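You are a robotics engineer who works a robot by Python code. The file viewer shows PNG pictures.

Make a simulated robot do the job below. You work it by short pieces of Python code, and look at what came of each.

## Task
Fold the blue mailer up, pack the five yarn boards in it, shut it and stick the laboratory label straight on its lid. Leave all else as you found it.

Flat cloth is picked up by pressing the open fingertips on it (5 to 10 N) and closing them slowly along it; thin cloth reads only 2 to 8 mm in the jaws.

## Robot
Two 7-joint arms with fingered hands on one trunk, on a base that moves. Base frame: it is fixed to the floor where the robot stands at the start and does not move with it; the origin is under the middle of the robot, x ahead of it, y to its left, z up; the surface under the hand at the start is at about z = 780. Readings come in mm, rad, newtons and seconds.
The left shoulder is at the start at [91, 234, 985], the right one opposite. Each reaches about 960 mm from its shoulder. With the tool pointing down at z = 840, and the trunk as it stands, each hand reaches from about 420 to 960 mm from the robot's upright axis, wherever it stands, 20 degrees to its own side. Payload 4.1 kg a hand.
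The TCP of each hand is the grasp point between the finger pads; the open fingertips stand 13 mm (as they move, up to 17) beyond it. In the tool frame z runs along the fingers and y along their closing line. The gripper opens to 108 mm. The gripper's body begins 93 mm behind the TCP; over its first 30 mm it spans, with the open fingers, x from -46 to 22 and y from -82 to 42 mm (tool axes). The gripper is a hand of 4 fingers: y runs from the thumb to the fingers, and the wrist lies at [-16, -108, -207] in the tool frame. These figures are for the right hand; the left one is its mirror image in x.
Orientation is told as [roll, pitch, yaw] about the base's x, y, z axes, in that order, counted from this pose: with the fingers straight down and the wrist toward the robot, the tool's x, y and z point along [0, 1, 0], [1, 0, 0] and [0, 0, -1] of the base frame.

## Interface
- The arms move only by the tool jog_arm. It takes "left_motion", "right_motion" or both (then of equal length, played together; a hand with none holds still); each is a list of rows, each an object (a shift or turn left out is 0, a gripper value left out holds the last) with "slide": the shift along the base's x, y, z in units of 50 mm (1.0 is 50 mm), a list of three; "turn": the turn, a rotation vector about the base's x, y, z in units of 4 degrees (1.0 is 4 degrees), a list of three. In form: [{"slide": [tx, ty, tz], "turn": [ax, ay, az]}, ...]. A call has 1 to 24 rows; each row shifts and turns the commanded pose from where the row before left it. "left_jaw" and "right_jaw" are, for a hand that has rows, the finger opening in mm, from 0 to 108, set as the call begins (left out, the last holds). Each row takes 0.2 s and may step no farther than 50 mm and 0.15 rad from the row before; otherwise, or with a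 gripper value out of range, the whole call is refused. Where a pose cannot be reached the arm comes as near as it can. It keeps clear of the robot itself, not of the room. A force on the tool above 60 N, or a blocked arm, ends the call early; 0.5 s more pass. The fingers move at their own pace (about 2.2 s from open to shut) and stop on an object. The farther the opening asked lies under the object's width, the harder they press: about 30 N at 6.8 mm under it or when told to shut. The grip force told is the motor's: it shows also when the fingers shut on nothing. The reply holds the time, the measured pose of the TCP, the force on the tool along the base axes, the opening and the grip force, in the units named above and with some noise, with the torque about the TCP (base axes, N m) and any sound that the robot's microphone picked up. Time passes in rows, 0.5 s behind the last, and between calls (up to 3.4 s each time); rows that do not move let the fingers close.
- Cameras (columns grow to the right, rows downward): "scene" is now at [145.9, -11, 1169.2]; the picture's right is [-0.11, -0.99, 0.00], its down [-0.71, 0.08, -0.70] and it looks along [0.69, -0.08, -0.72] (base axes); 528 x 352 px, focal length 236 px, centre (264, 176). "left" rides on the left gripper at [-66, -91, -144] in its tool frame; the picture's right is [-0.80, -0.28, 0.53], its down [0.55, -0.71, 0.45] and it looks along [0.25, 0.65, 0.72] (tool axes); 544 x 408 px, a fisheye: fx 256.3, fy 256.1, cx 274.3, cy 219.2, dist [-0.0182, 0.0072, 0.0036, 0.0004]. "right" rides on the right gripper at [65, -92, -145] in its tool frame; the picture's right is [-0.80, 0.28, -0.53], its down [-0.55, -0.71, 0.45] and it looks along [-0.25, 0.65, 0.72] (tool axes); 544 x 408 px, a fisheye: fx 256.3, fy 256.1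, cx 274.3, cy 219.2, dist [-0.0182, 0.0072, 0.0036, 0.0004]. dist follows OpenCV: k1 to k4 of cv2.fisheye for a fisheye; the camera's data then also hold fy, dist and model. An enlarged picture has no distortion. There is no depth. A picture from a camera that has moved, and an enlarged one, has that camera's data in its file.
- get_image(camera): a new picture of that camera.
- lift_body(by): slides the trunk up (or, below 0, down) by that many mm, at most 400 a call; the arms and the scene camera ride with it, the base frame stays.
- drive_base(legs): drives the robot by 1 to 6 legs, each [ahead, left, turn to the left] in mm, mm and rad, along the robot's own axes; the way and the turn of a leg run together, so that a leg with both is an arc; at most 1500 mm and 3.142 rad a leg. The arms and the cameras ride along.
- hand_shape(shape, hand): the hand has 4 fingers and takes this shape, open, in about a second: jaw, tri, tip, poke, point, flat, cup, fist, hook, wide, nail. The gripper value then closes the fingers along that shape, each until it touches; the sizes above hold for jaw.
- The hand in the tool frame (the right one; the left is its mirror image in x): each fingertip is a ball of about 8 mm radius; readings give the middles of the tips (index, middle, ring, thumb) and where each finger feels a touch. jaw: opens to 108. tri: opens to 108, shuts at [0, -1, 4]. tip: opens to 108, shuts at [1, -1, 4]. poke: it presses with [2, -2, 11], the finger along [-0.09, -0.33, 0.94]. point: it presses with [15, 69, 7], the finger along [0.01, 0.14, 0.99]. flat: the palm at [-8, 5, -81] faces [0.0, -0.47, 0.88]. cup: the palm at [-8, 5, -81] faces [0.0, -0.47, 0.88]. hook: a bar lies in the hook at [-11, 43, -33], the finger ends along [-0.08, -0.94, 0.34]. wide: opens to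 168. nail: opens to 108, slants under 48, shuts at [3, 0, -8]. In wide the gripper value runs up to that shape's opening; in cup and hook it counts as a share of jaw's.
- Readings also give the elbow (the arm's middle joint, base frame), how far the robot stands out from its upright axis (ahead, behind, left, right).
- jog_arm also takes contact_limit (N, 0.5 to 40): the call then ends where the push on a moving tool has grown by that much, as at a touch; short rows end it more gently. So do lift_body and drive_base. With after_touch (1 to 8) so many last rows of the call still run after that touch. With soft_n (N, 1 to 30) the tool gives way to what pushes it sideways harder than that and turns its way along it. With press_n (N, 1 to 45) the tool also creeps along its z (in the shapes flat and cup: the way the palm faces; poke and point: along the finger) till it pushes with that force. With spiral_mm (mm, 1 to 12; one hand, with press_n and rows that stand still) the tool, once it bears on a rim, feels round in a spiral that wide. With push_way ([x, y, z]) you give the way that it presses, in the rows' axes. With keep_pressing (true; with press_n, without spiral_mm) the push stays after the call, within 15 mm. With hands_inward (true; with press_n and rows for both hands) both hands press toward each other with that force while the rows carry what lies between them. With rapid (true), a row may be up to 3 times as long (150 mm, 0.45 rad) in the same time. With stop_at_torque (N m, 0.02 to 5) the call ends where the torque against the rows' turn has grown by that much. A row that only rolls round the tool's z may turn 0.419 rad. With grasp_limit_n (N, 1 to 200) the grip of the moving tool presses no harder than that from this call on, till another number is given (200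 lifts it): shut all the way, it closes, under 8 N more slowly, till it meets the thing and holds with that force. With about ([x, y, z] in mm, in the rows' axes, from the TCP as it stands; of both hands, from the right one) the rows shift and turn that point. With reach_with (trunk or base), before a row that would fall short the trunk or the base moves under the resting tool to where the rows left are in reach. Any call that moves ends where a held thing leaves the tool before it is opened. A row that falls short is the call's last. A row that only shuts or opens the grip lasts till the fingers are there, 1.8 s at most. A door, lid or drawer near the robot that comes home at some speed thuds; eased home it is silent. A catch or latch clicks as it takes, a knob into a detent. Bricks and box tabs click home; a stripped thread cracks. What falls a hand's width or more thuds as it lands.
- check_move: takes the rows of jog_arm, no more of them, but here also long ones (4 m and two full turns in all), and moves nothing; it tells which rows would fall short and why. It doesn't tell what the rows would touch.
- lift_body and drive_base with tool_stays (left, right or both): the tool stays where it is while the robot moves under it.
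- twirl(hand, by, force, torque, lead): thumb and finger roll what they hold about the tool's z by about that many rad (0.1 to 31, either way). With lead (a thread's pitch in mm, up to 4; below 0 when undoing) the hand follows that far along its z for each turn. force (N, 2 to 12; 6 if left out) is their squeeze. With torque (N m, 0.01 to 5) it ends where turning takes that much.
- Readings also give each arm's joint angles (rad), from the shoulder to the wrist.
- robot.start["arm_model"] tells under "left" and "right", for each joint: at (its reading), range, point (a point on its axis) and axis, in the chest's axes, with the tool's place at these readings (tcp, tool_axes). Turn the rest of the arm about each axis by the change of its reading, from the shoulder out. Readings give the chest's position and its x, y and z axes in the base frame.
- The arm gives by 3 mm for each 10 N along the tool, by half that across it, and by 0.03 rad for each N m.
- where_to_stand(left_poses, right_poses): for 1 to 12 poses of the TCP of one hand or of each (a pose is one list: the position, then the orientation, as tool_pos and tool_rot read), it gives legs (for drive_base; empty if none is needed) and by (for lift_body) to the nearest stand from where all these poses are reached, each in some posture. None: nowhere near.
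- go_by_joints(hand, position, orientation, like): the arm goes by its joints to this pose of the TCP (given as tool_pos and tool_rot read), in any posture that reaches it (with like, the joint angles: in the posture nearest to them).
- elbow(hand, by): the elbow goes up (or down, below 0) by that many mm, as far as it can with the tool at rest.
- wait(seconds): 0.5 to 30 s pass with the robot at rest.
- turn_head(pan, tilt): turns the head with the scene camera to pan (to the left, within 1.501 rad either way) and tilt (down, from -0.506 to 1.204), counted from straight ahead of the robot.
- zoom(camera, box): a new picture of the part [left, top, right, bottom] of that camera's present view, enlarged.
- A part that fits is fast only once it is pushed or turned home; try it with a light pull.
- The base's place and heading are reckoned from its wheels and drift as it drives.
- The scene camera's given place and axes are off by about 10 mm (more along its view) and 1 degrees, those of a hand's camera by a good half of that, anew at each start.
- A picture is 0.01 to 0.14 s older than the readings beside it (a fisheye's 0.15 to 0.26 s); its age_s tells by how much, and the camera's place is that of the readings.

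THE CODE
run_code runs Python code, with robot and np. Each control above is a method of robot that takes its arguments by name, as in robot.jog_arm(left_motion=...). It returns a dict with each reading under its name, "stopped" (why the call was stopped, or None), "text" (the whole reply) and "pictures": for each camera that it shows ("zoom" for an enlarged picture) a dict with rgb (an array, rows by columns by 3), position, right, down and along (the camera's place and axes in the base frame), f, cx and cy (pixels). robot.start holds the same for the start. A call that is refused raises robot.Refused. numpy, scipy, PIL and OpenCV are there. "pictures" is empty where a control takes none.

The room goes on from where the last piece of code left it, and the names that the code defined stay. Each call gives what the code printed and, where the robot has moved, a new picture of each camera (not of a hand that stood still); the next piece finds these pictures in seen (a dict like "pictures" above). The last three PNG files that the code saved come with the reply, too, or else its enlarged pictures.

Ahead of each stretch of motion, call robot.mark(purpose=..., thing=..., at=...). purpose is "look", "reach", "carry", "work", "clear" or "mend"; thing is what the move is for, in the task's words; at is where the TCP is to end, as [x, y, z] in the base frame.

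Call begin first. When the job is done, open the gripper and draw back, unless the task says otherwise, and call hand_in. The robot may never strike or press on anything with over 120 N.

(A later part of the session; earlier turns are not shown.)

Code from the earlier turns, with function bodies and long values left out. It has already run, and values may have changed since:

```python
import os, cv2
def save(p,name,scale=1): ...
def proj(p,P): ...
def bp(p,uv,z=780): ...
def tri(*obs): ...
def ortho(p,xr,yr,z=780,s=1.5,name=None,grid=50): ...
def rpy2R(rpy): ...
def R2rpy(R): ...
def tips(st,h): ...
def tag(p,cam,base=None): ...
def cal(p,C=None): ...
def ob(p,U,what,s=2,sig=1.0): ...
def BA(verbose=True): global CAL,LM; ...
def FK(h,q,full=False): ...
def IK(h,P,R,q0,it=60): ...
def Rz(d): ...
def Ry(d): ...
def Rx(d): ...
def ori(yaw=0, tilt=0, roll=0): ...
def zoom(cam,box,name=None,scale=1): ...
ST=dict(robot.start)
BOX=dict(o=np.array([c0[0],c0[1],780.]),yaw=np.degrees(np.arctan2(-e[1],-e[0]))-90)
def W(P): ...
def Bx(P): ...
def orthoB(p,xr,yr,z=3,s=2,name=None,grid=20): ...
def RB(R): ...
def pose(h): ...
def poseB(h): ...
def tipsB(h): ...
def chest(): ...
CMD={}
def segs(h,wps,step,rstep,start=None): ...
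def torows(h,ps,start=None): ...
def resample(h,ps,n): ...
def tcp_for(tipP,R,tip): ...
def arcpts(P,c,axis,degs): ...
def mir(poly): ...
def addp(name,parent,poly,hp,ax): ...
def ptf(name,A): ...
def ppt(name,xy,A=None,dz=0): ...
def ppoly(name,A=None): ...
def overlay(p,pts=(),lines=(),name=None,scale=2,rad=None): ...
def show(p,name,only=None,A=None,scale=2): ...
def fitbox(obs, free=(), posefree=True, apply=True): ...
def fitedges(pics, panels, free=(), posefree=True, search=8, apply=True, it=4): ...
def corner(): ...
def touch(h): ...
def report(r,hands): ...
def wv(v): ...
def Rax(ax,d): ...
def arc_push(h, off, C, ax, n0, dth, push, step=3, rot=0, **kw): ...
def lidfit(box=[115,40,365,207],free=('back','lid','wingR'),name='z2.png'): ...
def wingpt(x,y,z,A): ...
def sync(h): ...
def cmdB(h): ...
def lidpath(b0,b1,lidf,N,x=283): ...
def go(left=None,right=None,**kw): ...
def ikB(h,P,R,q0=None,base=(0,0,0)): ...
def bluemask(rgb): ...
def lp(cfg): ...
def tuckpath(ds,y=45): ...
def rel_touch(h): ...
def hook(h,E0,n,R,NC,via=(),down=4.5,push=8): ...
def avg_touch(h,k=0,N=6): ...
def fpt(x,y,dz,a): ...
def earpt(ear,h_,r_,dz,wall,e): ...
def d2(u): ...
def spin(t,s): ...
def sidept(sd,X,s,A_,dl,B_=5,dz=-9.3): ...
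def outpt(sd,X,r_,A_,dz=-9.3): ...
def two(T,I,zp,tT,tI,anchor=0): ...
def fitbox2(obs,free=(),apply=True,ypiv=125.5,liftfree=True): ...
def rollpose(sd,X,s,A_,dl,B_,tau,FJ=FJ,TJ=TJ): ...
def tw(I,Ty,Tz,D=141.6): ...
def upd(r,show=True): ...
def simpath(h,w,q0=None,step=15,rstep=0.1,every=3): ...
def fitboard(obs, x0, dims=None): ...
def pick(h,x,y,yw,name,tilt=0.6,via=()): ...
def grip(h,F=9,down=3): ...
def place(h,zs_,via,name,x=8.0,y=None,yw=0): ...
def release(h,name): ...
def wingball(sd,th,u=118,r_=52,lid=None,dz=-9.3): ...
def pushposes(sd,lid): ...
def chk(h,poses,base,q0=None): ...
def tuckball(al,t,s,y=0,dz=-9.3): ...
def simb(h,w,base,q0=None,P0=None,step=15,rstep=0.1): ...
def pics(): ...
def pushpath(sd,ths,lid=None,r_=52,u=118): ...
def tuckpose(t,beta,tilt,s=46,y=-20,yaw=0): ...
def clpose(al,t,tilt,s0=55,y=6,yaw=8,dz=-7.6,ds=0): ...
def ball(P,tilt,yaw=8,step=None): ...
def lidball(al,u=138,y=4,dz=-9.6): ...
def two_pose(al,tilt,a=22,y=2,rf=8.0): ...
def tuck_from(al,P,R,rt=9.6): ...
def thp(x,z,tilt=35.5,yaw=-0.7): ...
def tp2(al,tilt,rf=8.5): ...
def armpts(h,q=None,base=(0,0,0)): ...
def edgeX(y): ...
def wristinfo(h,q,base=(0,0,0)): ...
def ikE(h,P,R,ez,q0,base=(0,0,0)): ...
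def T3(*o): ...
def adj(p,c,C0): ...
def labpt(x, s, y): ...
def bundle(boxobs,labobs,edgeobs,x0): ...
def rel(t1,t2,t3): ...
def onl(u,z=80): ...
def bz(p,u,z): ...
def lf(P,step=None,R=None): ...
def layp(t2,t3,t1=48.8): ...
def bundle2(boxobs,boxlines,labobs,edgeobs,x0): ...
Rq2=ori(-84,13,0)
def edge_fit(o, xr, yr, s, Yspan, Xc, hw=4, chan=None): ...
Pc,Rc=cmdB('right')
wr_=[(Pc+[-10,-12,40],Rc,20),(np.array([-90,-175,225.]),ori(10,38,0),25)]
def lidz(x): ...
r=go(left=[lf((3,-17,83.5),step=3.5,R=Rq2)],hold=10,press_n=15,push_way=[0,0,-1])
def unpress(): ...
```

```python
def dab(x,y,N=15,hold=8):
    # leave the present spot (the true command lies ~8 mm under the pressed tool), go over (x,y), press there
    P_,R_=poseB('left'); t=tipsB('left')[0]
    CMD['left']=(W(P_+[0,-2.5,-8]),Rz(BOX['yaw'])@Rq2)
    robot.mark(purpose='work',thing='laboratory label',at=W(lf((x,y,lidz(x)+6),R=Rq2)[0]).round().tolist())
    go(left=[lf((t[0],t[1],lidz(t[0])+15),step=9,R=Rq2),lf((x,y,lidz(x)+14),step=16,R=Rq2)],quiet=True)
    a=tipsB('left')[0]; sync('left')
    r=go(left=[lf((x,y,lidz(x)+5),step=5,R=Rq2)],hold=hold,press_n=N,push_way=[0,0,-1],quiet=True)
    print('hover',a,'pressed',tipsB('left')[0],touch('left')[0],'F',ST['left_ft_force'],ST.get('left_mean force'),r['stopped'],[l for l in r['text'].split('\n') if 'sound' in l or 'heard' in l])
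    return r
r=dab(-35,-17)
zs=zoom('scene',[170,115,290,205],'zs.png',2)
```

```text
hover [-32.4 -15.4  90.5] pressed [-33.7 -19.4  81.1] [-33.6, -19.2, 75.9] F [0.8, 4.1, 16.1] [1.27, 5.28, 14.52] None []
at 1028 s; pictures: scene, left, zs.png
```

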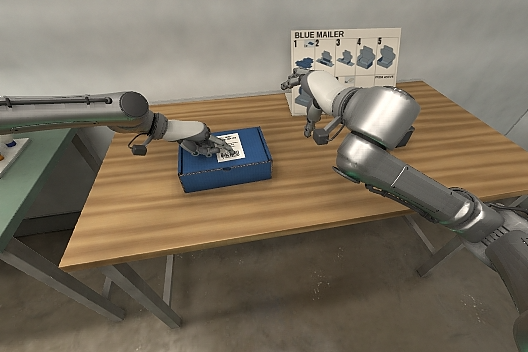

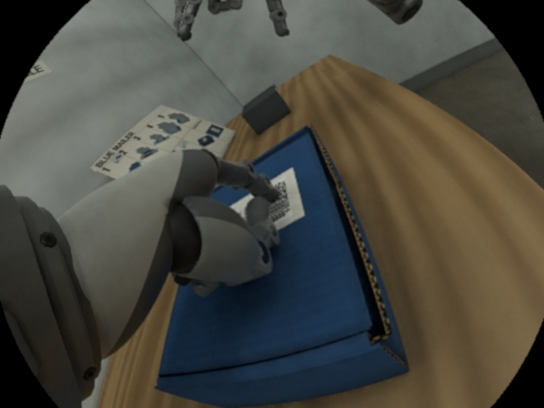

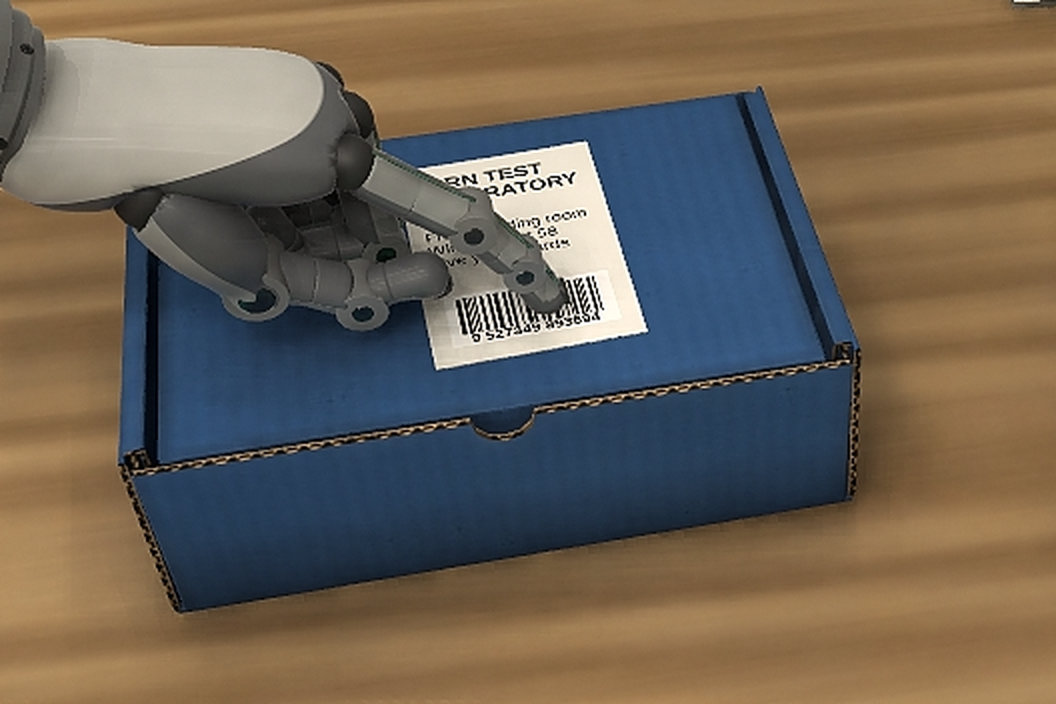

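```python
for x,y in [(-40,-42),(2,-42),(44,-42),(44,10),(2,10),(-40,10)]:
    r=dab(x,y,hold=6)
    if r['stopped']: break
zs=zoom('scene',[170,115,290,205],'zs.png',2)
```

```text
hover [-41.4 -40.8  88.9] pressed [-39.5 -45.5  82. ] [-39.9, -45.7, 76.0] F [0.3, 2.9, 15.6] [0.63, 4.1, 13.88] None []
hover [  1.4 -39.   90.6] pressed [  3.  -44.9  83.3] [3.2, -44.4, 78.4] F [0.0, 6.8, 16.4] [0.13, 6.19, 13.89] None []
hover [ 43.4 -39.   92.6] pressed [ 44.5 -45.3  83.5] [44.9, -46.1, 79.4] F [-1.5, 2.7, 15.5] [0.19, 4.79, 14.21] None []
hover [43.5 12.9 90.6] pressed [44.9  9.2 83.6] [45.5, 10.8, 79.7] F [0.7, 5.5, 14.8] [1.06, 6.09, 14.03] None []
hover [ 1.8  7.6 91.6] pressed [ 2.3  7.6 81.7] [2.5, 7.4, 77.8] F [-0.1, 4.0, 16.0] [0.57, 4.02, 14.07] None []
hover [-40.5  13.1  90.2] pressed [-40.3   6.8  81.4] [-39.8, 7.3, 76.8] F [-0.1, 3.2, 16.4] [0.21, 4.33, 15.12] None []
at 1051 s; pictures: scene, left, zs.png
```

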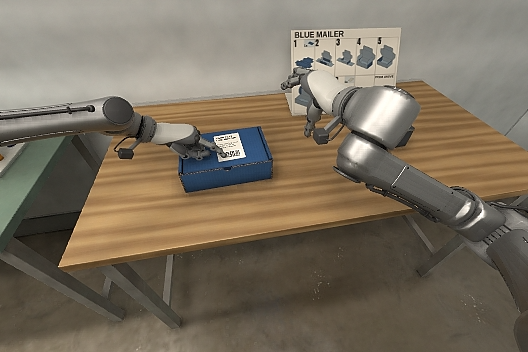

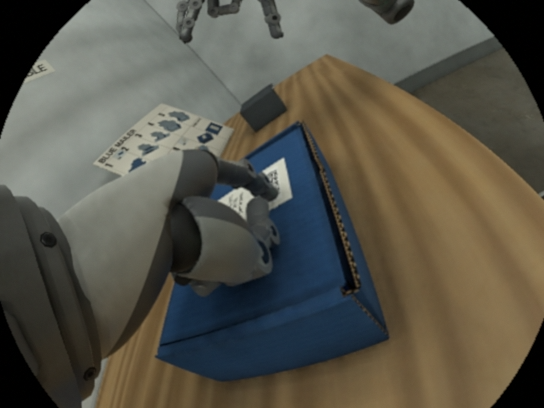

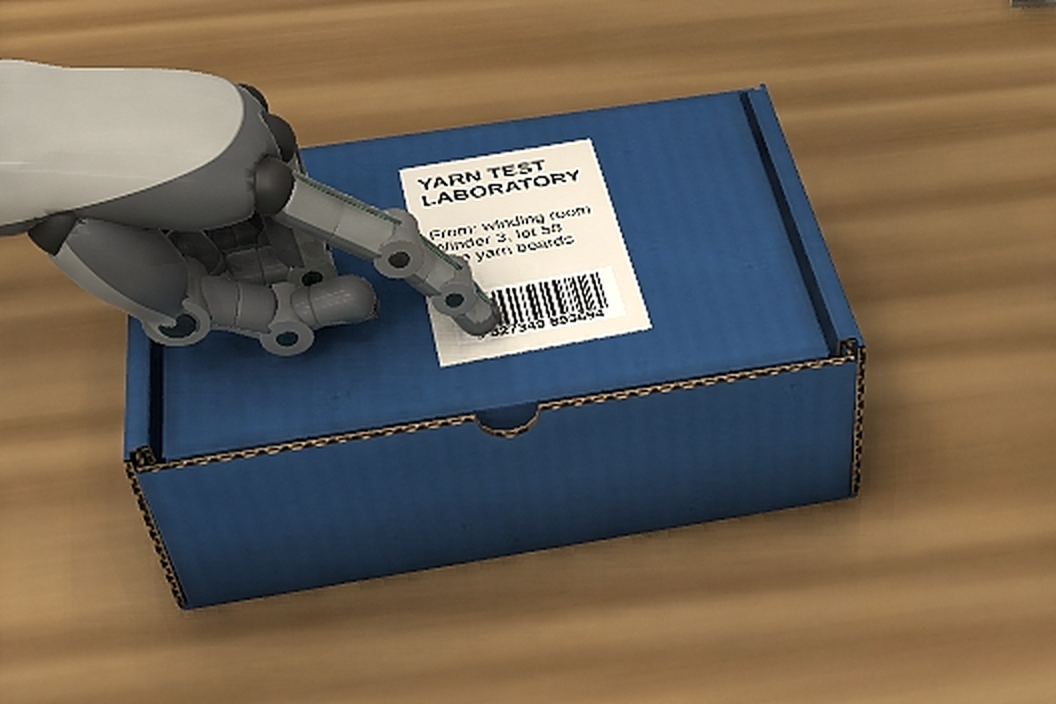

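```python
P_,R_=poseB('left'); CMD['left']=(W(P_+[0,-2.5,-8]),Rz(BOX['yaw'])@Rq2)
wl_=[(P_+[0,0,22],Rq2,12),(np.array([-30,165,215.]),ori(-70,8,0),30)]
q=simpath('left',wl_); print(wristinfo('left',q), ST['left_elbow'], Bx(np.array(ST['left_elbow'])))
go(left=wl_,check=True)
```

```text
[-34.  76.  84.] [1.09, 0.96, -0.99, 1.77, 1.77, -0.84, -0.48] dmax 0.28 err 0/0 margin 0.74(j4) elbow [-262.  485.  265.] wrist [-33. 229. 262.]
[-30. 165. 215.] [1.09, 1.12, -0.71, 1.89, 1.69, -1.11, -0.14] dmax 0.09 err 0/0 margin 0.62(j4) elbow [-292.  534.  307.] wrist [-61. 298. 405.]
clear 249 at [-292.  534.  307.]; wrist [-61. 298. 405.] low end [-156.  253.  415.] [526.2, 735.5, 1119.1] [-252.   477.   339.1]
9 rows: every row is in reach
left fingertips at the last pose, as now bent (base frame): [[641.0, 305.0, 1005.0], [662.0, 391.0, 1054.0], [677.0, 397.0, 1060.0], [642.0, 345.0, 1028.0]]
at 1051 s; pictures: scene
```

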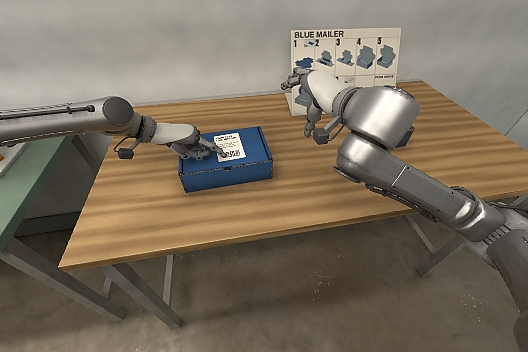

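```python
robot.mark(purpose='clear',thing='blue mailer',at=W(wl_[-1][0]).round().tolist())
r=go(left=wl_)
r=upd(robot.hand_shape(shape='jaw',hand='left'),False)
print(r['text'][:400])
zs=zoom('scene',[170,115,290,205],'zs.png',2)
orthoB(zs,(-110,110),(-150,150),z=78,s=3.5,name='o.png',grid=0);
pl=pics()[1]
```

```text
t=1053.4 
  left P [-29.5 169.1 214.7] rpy [ -0.2  -8.  -69.9] F [0.08, 0.44, 0.5] w 0.2 g 0.1 lag [-0.5 -4.1  0.3] touch None
  right F [-0.2 -1.   1. ]
clock: 1054.3
left_tool_pos: [650.4, 376.5, 995.1]
left_tool_rot: [-0.005, -0.137, -1.513]
left_ft_force: [-0.4, 0.5, -0.8]
left_ft_torque: [-0.02, -0.05, 0.0]
left_width: 100.4
left_grasp_force: 0.0
left_shape: jaw
left_fingertips: [[-8.5, 61.5, 1.9], [10.5, 54.3, 3.5], [28.2, 55.7, 2.7], [7.0, -57.2, 3.0]]
left_joint angles: [1.634, 1.307, -1.484, 1.901, 2.051, -0.693, -0.302]
left_elbow: [483.9
at 1054 s; pictures: scene, left, zs.png, o.png
```

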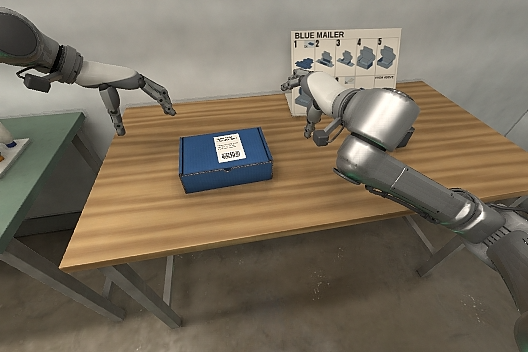

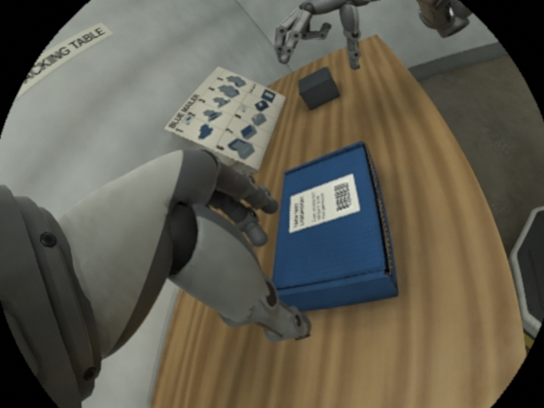

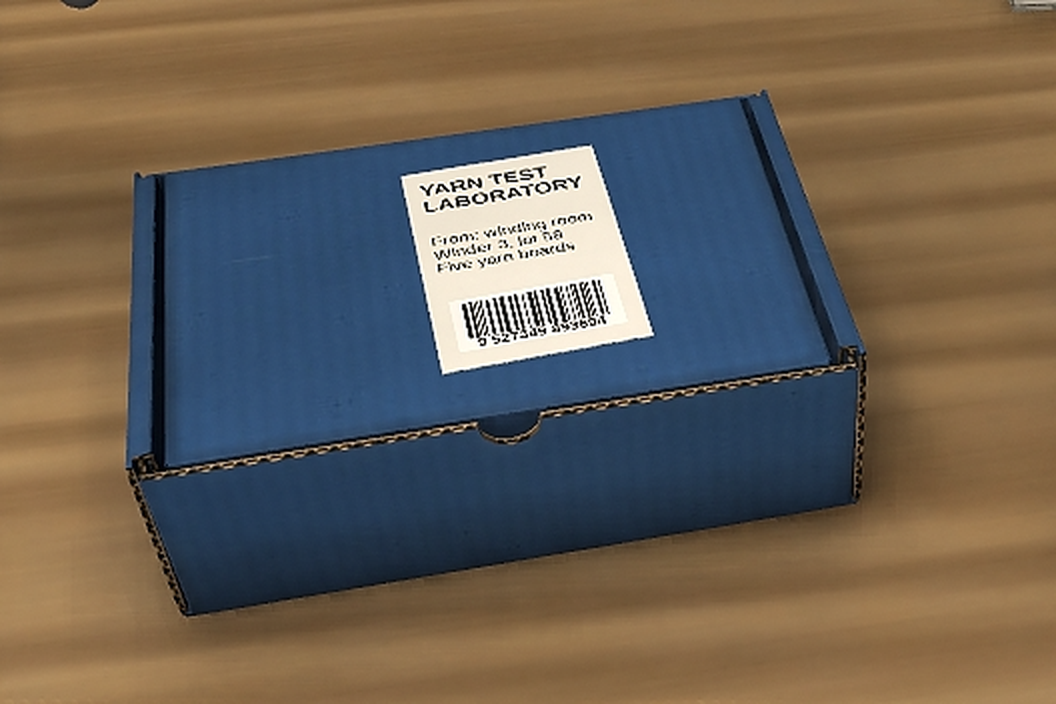

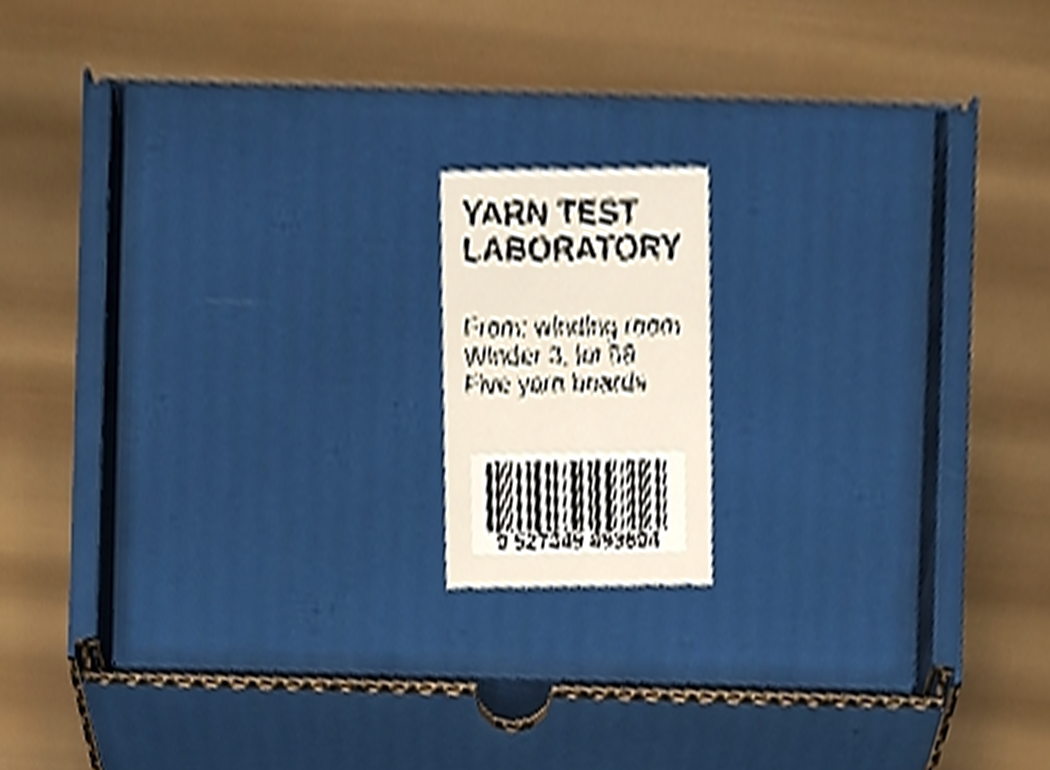

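```python
z0=zoom('left',[250,125,430,325])
r=upd(robot.wait(seconds=6),False)
z1=zoom('left',[250,125,430,325],'zl1.png',2)
o0=orthoB(z0,(-110,110),(-150,150),z=78,s=3,grid=0); o1=orthoB(z1,(-110,110),(-150,150),z=78,s=3,name='o.png',grid=0)
def labang(o):
    g=o.astype(float); m=((g[...,0]>110)&(g[...,2]>100)&(abs(g[...,0]-g[...,2])<45)).astype(np.uint8)
    m=cv2.morphologyEx(m,cv2.MORPH_CLOSE,np.ones((15,15),np.uint8)); cs,_=cv2.findContours(m,cv2.RETR_EXTERNAL,cv2.CHAIN_APPROX_NONE); c_=max(cs,key=cv2.contourArea); (cx,cy),(w,h),a=cv2.minAreaRect(c_)
    return round(110-cy/3,1),round(150-cx/3,1),round(w/3,1),round(h/3,1),round(a,2)
print(labang(o0),labang(o1))
print('back',edge_fit(o1,(-110,110),(-150,150),3,[(-100,100)],82,hw=7,chan='rb'))
zz=zoom('left',[150,50,370,190],'zz.png',2)
```

```text
(2.2, -18.8, 78.4, 119.9, 0.64) (2.2, -18.5, 78.6, 119.9, 0.64)
back (np.float64(-1.4), np.float64(83.3), np.float64(0.18))
at 1060 s; pictures: scene, zl1.png, o.png, zz.png
```

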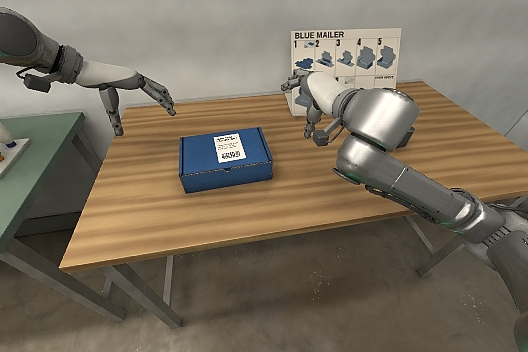

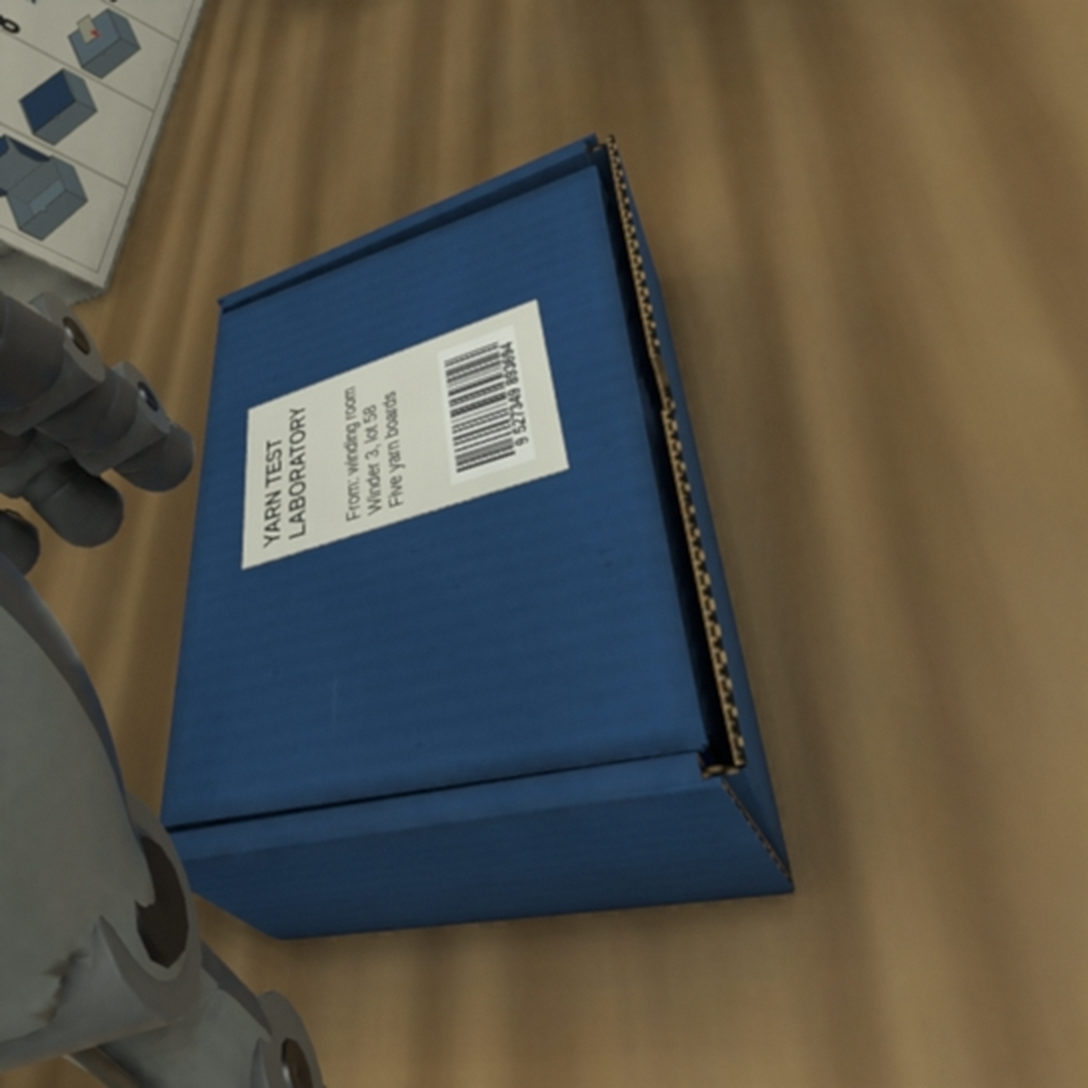

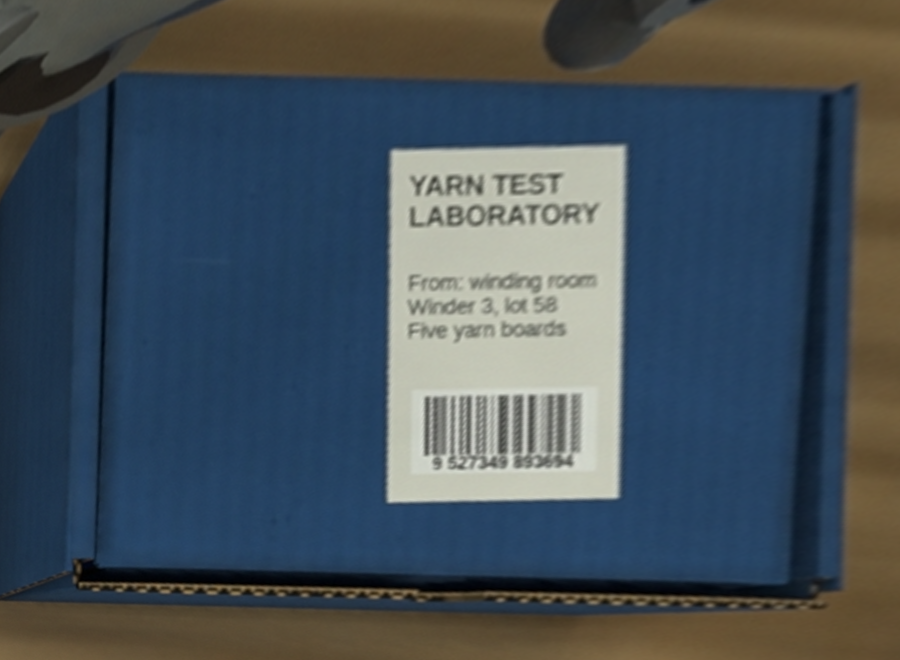

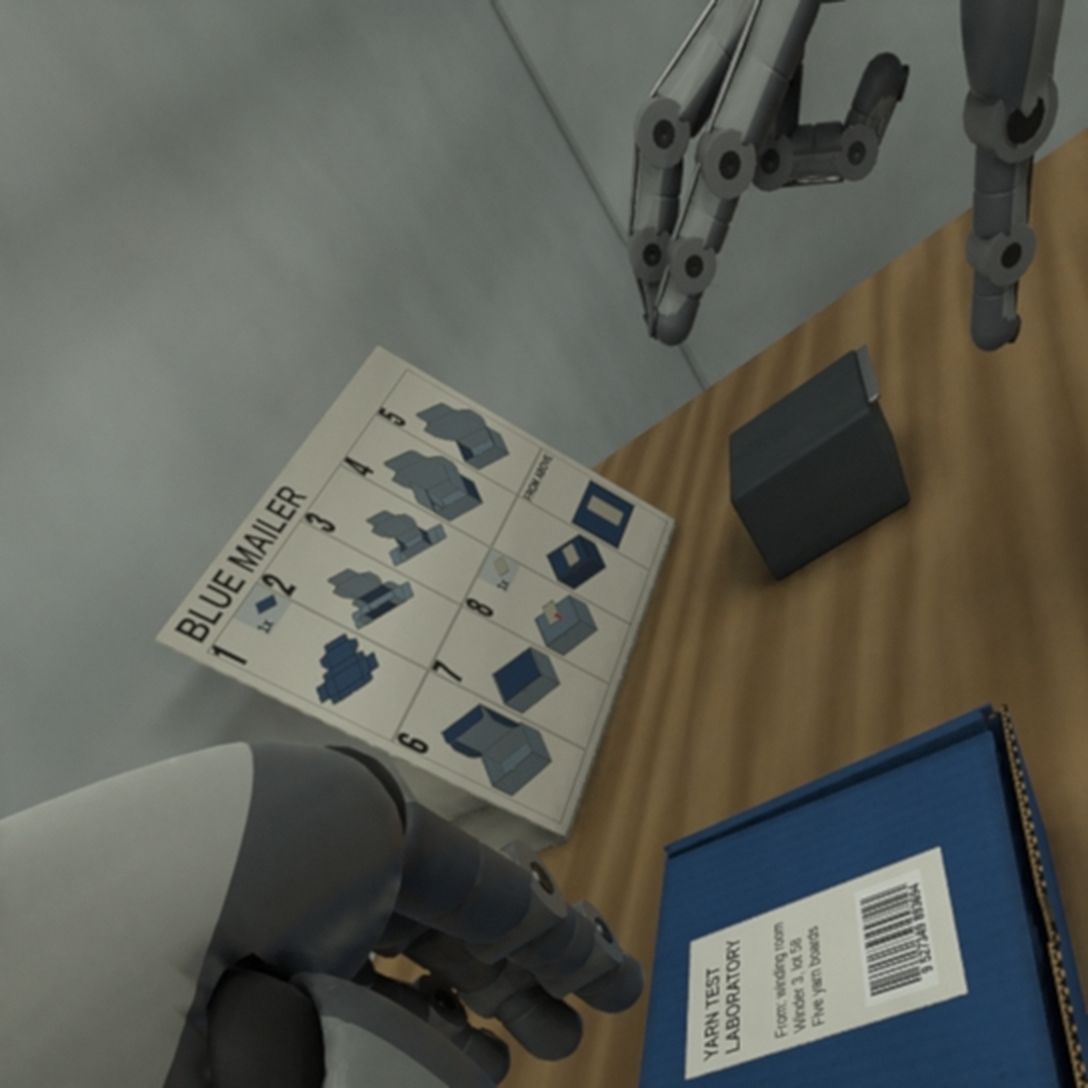

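Request:
hand_in()

```text
Handed in.
```

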